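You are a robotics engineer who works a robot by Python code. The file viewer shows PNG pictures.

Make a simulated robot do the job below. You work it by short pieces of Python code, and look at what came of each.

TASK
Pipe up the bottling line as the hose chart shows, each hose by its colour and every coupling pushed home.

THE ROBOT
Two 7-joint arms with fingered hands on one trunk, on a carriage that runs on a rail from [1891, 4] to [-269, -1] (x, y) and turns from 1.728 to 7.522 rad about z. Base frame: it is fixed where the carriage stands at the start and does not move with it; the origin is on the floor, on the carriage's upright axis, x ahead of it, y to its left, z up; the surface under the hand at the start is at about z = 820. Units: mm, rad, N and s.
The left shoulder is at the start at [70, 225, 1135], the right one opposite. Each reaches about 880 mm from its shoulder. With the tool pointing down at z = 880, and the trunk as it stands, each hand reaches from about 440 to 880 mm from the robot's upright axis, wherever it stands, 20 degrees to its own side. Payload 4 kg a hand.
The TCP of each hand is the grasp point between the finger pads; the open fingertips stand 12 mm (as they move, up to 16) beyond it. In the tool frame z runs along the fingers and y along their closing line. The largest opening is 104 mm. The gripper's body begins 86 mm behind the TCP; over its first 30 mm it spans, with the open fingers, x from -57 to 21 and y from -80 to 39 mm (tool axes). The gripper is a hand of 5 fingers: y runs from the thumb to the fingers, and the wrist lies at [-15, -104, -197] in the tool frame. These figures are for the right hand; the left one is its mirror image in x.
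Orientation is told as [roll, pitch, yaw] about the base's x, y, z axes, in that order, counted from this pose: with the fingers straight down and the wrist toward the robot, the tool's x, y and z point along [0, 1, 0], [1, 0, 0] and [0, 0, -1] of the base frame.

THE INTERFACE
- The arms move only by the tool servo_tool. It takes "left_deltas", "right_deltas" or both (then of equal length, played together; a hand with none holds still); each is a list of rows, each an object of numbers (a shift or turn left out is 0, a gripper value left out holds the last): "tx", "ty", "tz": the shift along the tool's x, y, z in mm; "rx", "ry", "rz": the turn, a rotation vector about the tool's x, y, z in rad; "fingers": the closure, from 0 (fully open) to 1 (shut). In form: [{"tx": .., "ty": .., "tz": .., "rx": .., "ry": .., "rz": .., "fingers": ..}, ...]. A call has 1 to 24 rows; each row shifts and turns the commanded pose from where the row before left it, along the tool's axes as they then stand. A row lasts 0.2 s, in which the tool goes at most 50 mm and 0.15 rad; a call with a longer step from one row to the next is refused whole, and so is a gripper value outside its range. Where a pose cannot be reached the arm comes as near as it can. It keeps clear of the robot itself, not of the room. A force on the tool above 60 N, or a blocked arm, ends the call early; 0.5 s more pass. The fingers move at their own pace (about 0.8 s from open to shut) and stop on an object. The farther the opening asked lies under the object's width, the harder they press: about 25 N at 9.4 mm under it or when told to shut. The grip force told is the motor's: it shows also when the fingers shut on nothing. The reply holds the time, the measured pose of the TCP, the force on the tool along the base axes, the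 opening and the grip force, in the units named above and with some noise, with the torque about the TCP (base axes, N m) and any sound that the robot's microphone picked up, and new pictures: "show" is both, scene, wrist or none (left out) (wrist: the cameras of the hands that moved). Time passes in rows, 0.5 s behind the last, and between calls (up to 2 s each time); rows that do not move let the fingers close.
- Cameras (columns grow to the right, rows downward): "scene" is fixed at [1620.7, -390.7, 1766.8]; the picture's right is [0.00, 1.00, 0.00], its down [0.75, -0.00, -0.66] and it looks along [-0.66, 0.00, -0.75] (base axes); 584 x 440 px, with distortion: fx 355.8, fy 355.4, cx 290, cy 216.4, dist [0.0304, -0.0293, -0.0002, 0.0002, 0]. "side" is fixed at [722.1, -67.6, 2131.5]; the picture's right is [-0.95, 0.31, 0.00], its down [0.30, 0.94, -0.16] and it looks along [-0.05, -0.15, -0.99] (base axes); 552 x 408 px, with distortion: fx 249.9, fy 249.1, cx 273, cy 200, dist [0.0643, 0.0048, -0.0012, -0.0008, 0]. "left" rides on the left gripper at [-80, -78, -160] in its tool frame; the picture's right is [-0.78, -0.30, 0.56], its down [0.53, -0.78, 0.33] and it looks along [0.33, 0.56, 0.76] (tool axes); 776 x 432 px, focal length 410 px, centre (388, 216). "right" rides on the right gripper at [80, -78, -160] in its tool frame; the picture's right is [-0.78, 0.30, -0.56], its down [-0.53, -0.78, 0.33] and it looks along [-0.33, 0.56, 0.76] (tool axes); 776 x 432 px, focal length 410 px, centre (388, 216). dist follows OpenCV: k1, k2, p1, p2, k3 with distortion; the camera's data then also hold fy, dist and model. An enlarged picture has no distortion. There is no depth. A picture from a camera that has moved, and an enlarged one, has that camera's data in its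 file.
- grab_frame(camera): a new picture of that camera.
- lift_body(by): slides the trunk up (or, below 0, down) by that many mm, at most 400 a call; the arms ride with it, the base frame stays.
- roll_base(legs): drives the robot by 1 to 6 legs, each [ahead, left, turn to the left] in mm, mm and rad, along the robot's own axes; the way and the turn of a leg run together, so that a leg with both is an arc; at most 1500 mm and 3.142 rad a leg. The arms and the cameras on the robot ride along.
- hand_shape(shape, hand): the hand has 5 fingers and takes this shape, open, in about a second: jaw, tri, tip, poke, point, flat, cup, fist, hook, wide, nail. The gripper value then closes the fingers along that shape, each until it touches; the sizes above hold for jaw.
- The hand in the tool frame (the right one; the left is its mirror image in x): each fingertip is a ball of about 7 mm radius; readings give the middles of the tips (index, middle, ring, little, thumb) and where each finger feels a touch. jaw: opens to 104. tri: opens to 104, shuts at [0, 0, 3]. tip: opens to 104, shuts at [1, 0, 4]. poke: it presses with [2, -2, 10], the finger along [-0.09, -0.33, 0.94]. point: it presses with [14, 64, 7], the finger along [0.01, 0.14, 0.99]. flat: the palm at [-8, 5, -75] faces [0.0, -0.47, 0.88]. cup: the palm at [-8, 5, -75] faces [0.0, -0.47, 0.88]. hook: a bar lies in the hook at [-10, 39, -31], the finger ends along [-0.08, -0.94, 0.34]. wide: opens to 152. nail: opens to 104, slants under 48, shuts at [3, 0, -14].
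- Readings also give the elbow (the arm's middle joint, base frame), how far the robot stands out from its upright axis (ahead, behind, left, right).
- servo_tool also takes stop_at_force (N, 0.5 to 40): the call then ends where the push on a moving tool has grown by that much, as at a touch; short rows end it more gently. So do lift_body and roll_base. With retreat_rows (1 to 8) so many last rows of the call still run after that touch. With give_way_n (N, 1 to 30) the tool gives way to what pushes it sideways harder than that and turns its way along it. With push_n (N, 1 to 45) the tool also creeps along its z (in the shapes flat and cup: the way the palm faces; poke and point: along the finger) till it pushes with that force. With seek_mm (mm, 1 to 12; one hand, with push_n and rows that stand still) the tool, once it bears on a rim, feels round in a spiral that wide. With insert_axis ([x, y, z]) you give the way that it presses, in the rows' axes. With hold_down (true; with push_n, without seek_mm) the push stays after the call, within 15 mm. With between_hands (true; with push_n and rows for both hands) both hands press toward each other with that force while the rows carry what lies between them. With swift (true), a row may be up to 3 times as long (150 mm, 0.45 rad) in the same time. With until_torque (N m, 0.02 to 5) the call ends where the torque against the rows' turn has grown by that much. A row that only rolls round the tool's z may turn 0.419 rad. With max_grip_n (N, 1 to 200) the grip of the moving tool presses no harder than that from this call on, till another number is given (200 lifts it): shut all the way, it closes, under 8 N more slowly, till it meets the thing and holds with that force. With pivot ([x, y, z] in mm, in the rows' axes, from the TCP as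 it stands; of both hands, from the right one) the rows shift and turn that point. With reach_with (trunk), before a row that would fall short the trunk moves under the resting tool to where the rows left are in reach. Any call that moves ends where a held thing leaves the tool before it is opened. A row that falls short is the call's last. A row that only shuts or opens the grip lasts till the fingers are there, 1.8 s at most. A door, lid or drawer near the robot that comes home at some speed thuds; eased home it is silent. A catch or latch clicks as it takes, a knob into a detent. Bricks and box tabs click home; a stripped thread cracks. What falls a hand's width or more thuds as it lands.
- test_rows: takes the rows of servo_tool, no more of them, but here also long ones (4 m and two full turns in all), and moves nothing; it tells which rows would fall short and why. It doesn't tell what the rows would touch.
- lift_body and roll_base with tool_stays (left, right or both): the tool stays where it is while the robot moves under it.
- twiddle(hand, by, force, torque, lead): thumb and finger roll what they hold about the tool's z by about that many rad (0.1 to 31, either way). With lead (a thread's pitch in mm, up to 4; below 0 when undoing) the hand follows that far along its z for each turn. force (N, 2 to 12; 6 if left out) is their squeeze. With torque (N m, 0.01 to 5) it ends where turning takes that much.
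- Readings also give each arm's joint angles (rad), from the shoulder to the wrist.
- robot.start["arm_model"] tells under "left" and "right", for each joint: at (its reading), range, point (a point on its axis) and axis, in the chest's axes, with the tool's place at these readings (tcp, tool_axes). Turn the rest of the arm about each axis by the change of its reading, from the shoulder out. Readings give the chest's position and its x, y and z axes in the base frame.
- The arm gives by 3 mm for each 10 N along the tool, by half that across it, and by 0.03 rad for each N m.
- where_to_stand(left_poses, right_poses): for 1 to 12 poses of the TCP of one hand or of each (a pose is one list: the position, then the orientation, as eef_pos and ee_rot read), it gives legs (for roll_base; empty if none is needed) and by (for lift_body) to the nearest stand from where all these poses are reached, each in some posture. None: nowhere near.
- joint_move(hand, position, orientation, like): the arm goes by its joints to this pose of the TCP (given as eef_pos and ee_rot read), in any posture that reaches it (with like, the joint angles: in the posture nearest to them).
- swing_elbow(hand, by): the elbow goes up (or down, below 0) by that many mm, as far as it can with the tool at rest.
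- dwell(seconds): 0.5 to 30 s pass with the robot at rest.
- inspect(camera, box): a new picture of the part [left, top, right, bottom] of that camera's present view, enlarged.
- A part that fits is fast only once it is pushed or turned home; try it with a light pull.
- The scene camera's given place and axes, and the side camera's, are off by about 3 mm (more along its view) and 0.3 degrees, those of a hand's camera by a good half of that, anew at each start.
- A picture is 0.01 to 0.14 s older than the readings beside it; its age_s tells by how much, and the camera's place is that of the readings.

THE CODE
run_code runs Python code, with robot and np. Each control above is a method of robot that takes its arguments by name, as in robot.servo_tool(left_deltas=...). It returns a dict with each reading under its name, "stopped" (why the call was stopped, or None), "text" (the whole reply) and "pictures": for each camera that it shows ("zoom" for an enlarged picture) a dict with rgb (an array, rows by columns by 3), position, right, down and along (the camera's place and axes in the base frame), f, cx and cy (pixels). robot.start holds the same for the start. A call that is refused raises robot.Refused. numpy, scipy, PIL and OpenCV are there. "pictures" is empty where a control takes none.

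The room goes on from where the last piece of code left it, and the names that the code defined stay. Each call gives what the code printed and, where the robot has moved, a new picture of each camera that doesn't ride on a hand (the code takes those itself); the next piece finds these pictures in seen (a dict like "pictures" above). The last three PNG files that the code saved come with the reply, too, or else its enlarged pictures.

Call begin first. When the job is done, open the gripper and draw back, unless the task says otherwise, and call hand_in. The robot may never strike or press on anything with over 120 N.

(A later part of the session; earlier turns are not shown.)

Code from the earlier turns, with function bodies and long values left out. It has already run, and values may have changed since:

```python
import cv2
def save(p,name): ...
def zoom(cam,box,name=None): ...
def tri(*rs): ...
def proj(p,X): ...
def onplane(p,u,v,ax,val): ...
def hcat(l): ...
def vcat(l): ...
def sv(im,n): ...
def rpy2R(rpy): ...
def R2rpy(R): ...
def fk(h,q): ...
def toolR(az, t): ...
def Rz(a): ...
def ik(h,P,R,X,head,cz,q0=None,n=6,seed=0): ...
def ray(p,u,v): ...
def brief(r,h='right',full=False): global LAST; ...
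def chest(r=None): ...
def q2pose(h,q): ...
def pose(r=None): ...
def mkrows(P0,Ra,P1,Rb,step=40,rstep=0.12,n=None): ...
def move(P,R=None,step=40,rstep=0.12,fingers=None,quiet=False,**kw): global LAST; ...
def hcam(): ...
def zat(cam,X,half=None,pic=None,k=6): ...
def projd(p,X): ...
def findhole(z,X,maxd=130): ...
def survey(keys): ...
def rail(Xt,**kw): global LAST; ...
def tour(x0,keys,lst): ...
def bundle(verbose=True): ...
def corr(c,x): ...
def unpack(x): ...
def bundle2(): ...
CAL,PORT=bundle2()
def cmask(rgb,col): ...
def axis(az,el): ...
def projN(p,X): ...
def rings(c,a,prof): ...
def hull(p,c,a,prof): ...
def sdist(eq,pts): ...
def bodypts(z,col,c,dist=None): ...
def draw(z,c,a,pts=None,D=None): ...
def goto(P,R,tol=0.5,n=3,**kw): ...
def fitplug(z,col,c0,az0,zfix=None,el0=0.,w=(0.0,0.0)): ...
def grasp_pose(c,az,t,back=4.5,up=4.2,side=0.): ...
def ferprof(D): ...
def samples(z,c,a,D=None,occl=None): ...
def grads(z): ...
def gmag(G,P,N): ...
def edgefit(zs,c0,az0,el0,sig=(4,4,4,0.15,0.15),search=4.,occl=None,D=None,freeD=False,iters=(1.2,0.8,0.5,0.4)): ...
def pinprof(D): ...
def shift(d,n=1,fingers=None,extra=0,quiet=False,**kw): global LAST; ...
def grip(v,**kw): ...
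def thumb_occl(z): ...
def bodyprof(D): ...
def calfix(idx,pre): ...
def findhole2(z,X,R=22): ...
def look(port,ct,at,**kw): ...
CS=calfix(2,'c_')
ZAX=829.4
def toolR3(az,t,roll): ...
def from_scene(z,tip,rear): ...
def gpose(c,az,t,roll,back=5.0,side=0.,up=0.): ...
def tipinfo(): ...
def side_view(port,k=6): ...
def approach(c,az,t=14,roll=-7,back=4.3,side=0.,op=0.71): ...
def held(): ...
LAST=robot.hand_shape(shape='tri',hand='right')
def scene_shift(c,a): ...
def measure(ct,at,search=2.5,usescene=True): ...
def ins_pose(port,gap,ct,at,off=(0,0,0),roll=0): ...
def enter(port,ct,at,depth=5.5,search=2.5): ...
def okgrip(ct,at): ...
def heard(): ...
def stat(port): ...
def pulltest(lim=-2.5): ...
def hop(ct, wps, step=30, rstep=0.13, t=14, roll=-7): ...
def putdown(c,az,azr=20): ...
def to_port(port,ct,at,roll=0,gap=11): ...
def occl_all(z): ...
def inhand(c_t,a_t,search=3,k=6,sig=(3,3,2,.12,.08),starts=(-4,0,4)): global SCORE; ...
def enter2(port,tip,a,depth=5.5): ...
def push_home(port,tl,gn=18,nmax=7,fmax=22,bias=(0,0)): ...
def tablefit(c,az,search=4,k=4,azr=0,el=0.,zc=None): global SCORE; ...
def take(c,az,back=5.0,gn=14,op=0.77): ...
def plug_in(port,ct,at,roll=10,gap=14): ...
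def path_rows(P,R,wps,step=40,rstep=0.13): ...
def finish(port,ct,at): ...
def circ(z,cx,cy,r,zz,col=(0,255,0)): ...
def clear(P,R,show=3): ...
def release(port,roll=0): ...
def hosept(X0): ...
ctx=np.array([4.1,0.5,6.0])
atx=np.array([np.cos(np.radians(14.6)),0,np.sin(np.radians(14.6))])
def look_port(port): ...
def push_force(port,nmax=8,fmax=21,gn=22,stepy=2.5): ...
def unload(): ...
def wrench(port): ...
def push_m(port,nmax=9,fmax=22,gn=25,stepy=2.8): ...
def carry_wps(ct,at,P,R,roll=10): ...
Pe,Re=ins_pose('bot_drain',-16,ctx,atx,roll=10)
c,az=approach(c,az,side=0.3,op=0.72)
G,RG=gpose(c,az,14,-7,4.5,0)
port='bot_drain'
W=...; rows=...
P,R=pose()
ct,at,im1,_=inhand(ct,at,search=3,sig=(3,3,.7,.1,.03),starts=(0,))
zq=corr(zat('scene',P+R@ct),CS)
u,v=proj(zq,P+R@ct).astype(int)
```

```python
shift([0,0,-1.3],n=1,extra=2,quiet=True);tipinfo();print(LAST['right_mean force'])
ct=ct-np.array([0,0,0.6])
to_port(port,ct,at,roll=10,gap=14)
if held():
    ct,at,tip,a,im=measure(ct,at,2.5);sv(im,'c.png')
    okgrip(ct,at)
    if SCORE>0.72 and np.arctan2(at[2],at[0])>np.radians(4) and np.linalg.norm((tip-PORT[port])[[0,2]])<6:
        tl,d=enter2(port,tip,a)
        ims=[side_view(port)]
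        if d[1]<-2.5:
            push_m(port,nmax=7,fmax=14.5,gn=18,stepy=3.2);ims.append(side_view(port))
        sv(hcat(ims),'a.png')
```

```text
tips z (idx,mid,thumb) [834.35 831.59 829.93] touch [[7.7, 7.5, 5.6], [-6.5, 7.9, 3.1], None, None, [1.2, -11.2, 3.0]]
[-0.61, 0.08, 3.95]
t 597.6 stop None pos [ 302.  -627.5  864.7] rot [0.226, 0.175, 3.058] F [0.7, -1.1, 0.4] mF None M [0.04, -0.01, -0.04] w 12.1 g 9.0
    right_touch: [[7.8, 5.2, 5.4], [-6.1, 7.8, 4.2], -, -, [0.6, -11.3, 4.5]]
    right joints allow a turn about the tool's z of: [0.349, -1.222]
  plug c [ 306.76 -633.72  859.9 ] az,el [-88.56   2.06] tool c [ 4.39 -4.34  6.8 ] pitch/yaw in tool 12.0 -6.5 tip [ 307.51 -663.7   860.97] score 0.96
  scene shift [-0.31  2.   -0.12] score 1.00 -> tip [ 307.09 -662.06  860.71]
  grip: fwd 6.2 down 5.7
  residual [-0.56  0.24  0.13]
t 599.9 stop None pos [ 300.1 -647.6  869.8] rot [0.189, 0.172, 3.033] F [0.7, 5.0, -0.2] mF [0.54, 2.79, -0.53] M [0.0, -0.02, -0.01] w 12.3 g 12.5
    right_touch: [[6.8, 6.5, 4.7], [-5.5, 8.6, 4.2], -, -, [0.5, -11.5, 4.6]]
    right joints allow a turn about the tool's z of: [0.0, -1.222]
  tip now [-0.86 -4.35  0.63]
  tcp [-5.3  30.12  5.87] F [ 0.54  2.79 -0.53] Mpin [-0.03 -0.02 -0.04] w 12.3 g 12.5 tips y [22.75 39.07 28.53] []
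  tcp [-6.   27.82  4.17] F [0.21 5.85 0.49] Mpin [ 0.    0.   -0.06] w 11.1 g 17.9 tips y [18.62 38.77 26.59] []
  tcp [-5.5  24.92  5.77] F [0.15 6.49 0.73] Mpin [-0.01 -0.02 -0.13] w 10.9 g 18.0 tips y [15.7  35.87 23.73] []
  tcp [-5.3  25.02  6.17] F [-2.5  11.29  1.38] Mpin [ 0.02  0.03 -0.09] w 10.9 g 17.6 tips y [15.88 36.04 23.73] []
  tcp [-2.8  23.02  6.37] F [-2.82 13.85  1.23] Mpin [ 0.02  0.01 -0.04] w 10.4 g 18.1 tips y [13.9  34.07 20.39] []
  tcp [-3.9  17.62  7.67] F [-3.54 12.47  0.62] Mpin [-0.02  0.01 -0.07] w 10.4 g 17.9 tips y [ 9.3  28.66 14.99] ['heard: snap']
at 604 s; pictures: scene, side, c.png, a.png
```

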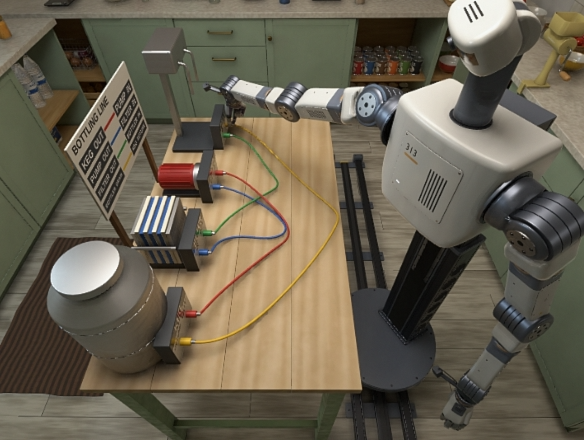

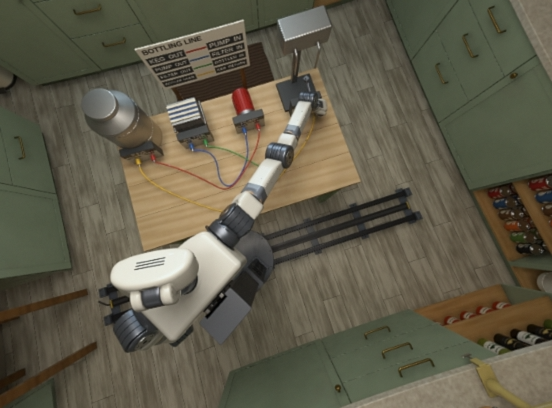

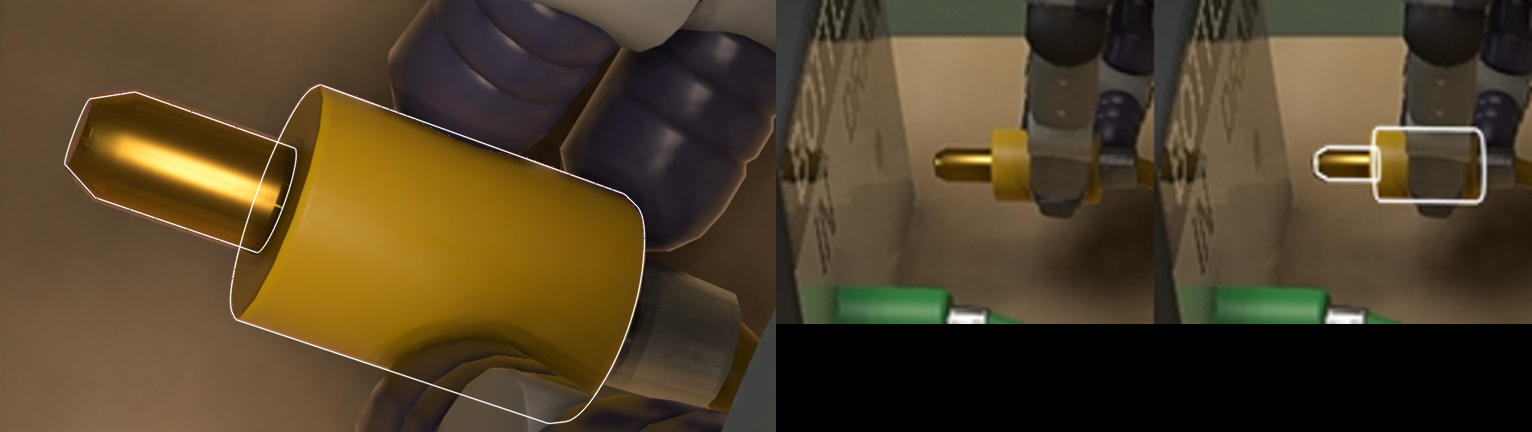

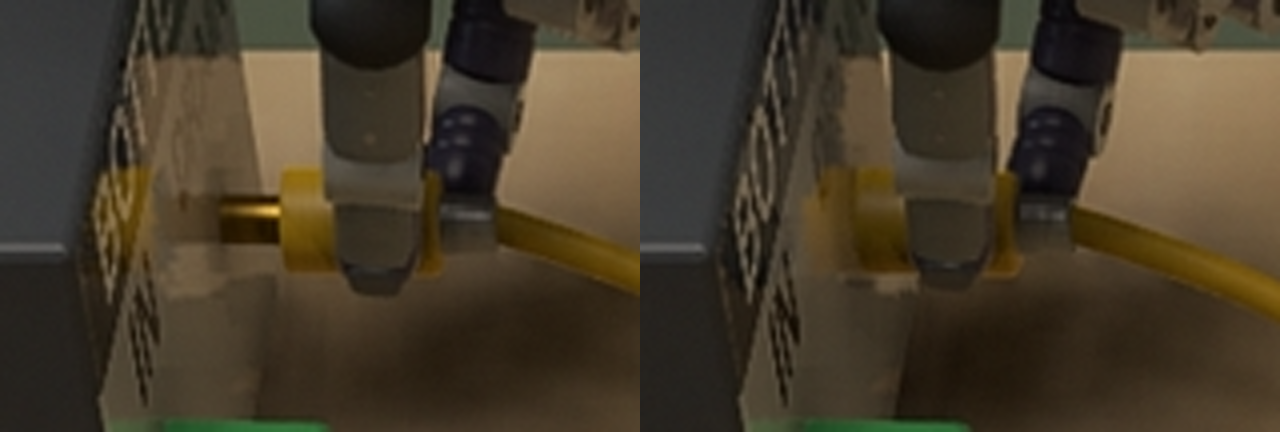

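```python
z=release('bot_drain',roll=10)
sv(vcat([hcat([z,hcam()['rgb']]),hcat([side_view('bot_drain'),side_view('bot_in')])]),'a.png')
print(LAST['right_joint angles'],LAST['right_elbow'])
```

```text
pull [301.7, -659.1, 870.8] [-3.38, 6.6, 1.49] []
    pull [303.2, -656.8, 871.9] [-1.83, 0.16, 0.87] []
    pull [303.1, -656.9, 871.7] [-0.63, -3.24, 1.0] []
t 607.2 stop None pos [ 303.6 -655.4  869.5] rot [0.188, 0.173, 3.031] F [0.7, 0.4, -0.3] mF [-0.13, -1.01, 0.57] M [0.01, -0.01, -0.03] w 31.2 g 0.0
    right joints allow a turn about the tool's z of: [0.0, -1.222]
    tips [[8.3, 22.5, 3.6], [-8.0, 22.6, 3.6], [-0.3, -24.3, 3.0]]
t 609.5 stop None pos [ 290.3 -602.1  940.5] rot [0.19, 0.173, 3.031] F [-0.2, -0.2, 0.3] mF None M [-0.01, 0.0, -0.02] w 31.2 g 0.0
    right joints allow a turn about the tool's z of: [0.524, -1.571]
[-0.087, 0.972, 1.124, 0.909, 0.138, -1.395, 1.093] [569.4, -315.4, 1095.2]
at 610 s; pictures: scene, side, a.png
```

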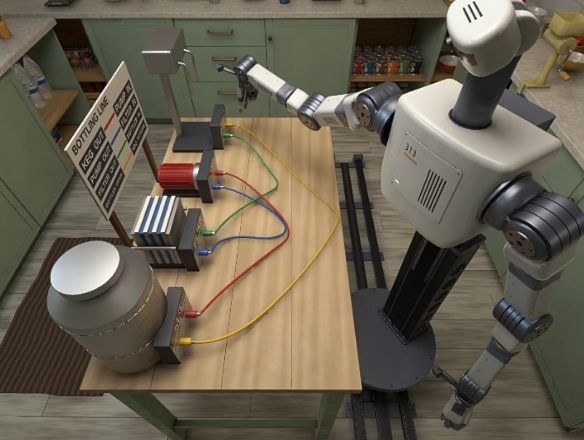

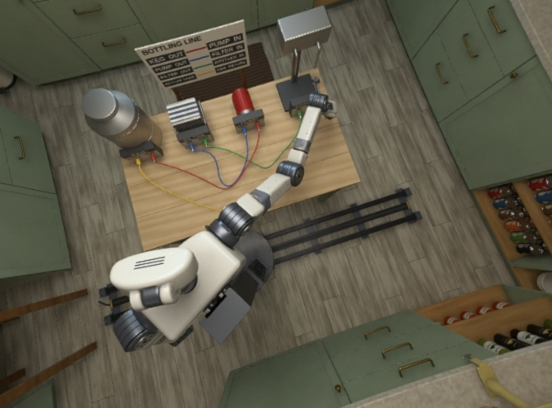

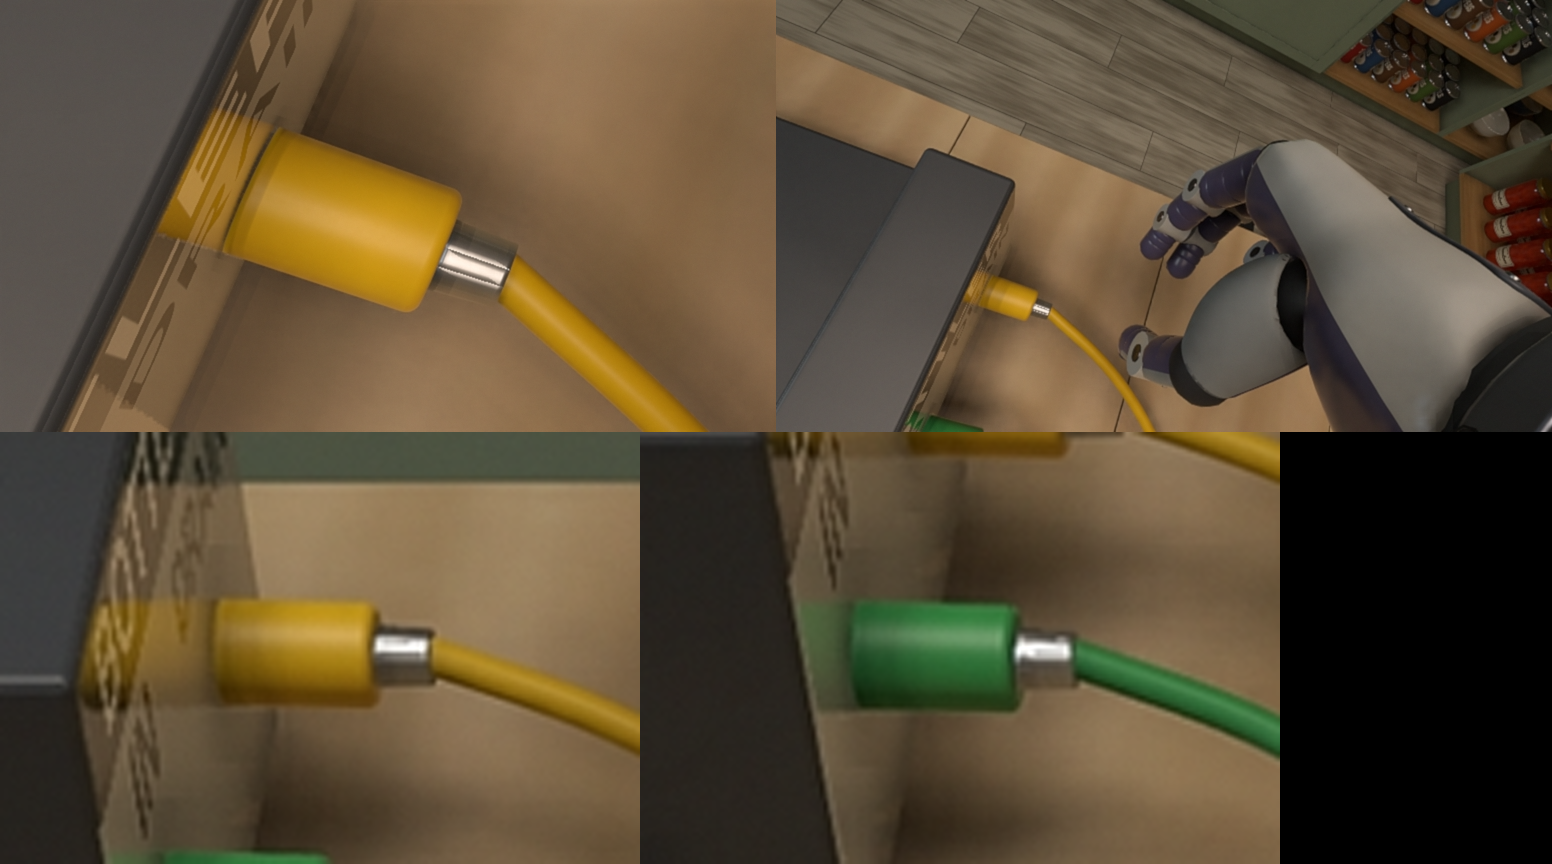

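```python
r=move(np.array([420,-400,1080]),toolR3(np.radians(-75),14,0),fingers=0.0)
r=brief(robot.dwell(seconds=5))
seen_scene=robot.grab_frame(camera='scene')
tiles=[]
for p_ in ['keg_out','pump_in','pump_out','fil_in','fil_out','bot_in','bot_drain','keg_ret']:
    zq=corr(zat('scene',PORT[p_]+[0,18,0]),CS);cc=PORT[p_]+[0,14,0];u,v=proj(zq,cc).astype(int)
    i=cv2.resize(np.pad(zq['rgb'],((80,80),(110,110),(0,0)))[v+30:v+130,u+45:u+175],None,fx=3,fy=3,interpolation=cv2.INTER_CUBIC).copy()
    x,D,ims,sd=edgefit([zq],cc,-np.pi/2,0,sig=(.5,3,.5,.02,.02),search=3,occl=None) if False else (None,None,None,None)
    for yy in (0,28):
        uu,vv=proj(zq,PORT[p_]+[0,yy,0]);X_=int((uu-u+65+.5)*3);cv2.line(i,(X_,20),(X_,55),(255,255,255),1)
    cv2.putText(i,p_,(5,290),0,0.7,(255,255,255),2);tiles.append(i)
sv(vcat([hcat(tiles[:4]),hcat(tiles[4:])]),'a.png')
zc_=zoom('side',[150,35,260,110]);zl=zoom('side',[105,70,335,240])
sv(hcat([cv2.resize(zc_['rgb'],None,fx=1.4,fy=1.4),cv2.resize(zl['rgb'],None,fx=1.4,fy=1.4)]),'b.png')
sv(hcam()['rgb'],'c.png')
```

```text
t 611.4 stop None pos [ 420.7 -399.8 1081.3] rot [0.242, -0.01, -2.885] F [0.2, -0.3, 0.2] mF None M [0.0, 0.02, 0.01] w 101.8 g 0.2
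    right joints allow a turn about the tool's z of: [0.698, -2.793]
    q [-0.478, 0.478, 1.677, 2.166, 0.431, -1.899, 0.719] elbow [602.5, -140.3, 1017.4] err [-0.7 -0.2 -1.3]
t 616.4 stop None pos [ 420.3 -400.2 1081.1] rot [0.242, -0.007, -2.886] F [-0.4, -0.2, -0.3] mF [0.08, 0.01, 0.09] M [-0.02, 0.01, 0.0] w 101.8 g 0.0
at 616 s; pictures: scene, side, a.png, b.png, c.png
```

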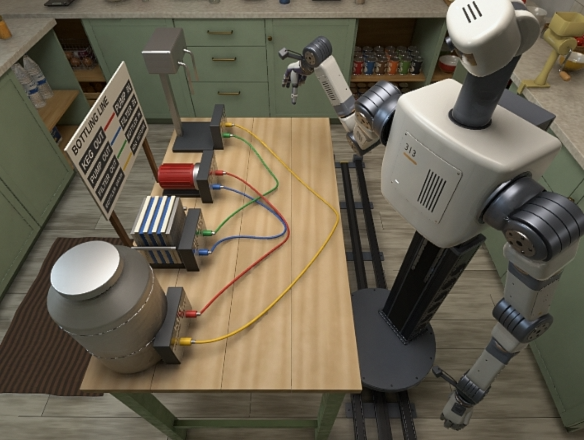

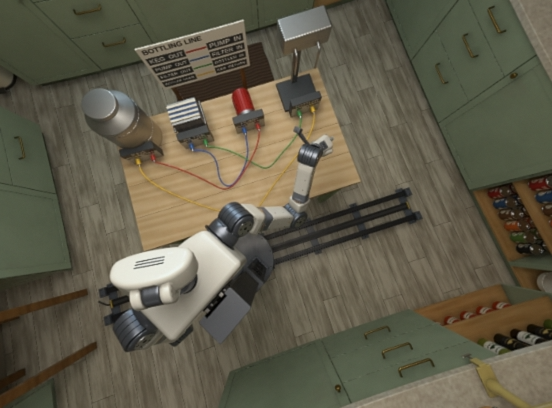

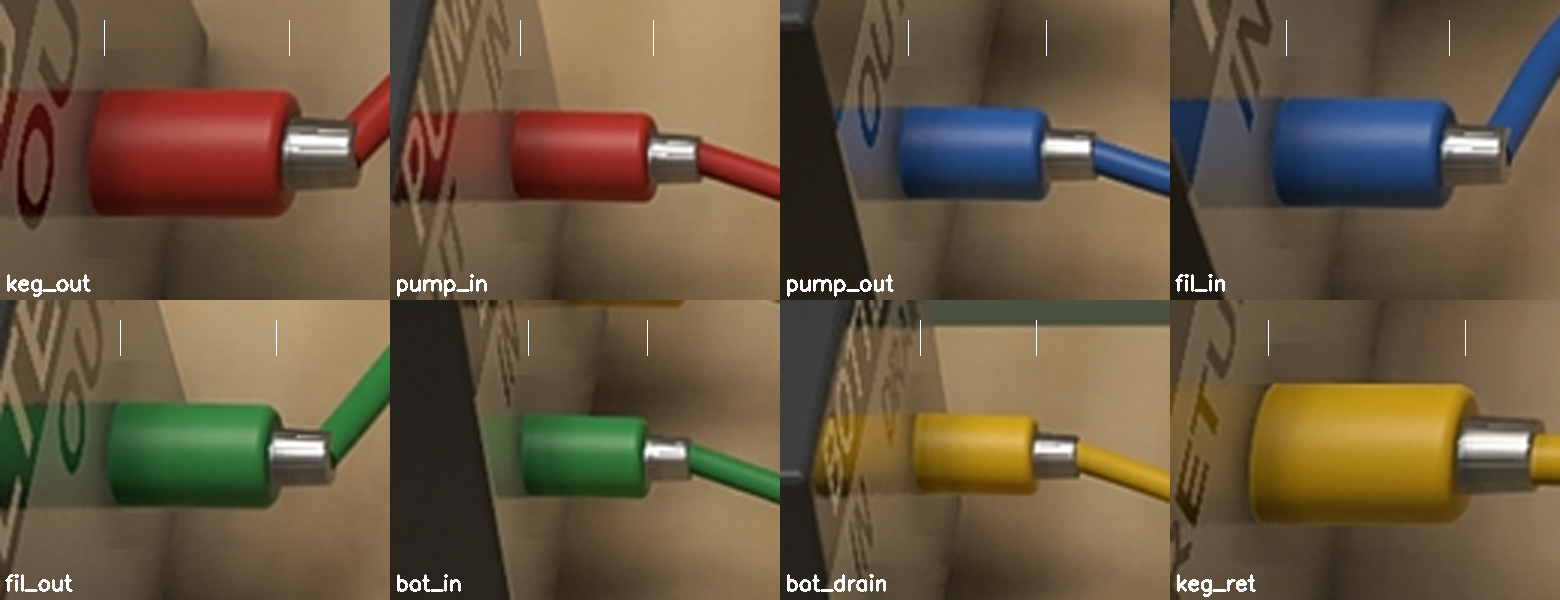

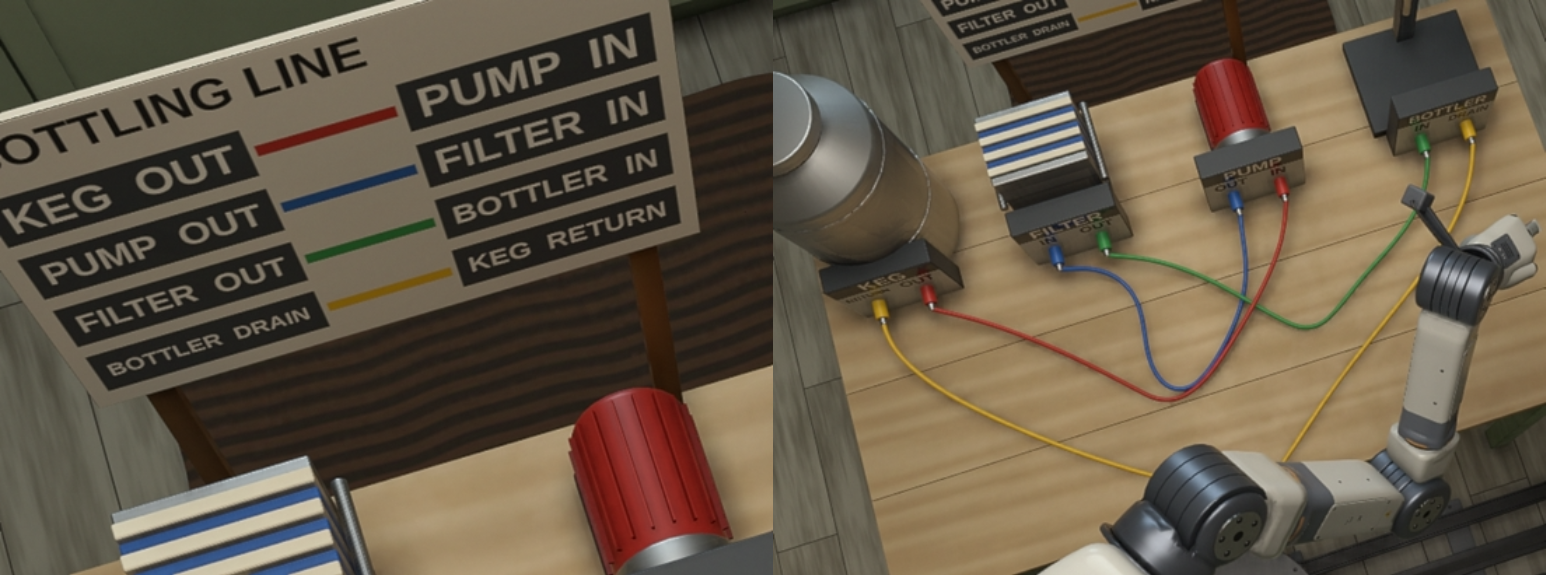

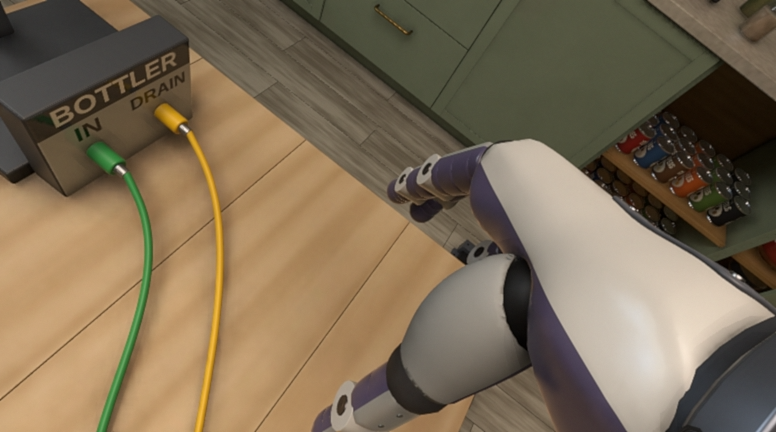

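Request:
hand_in()

```text
Handed in.
```

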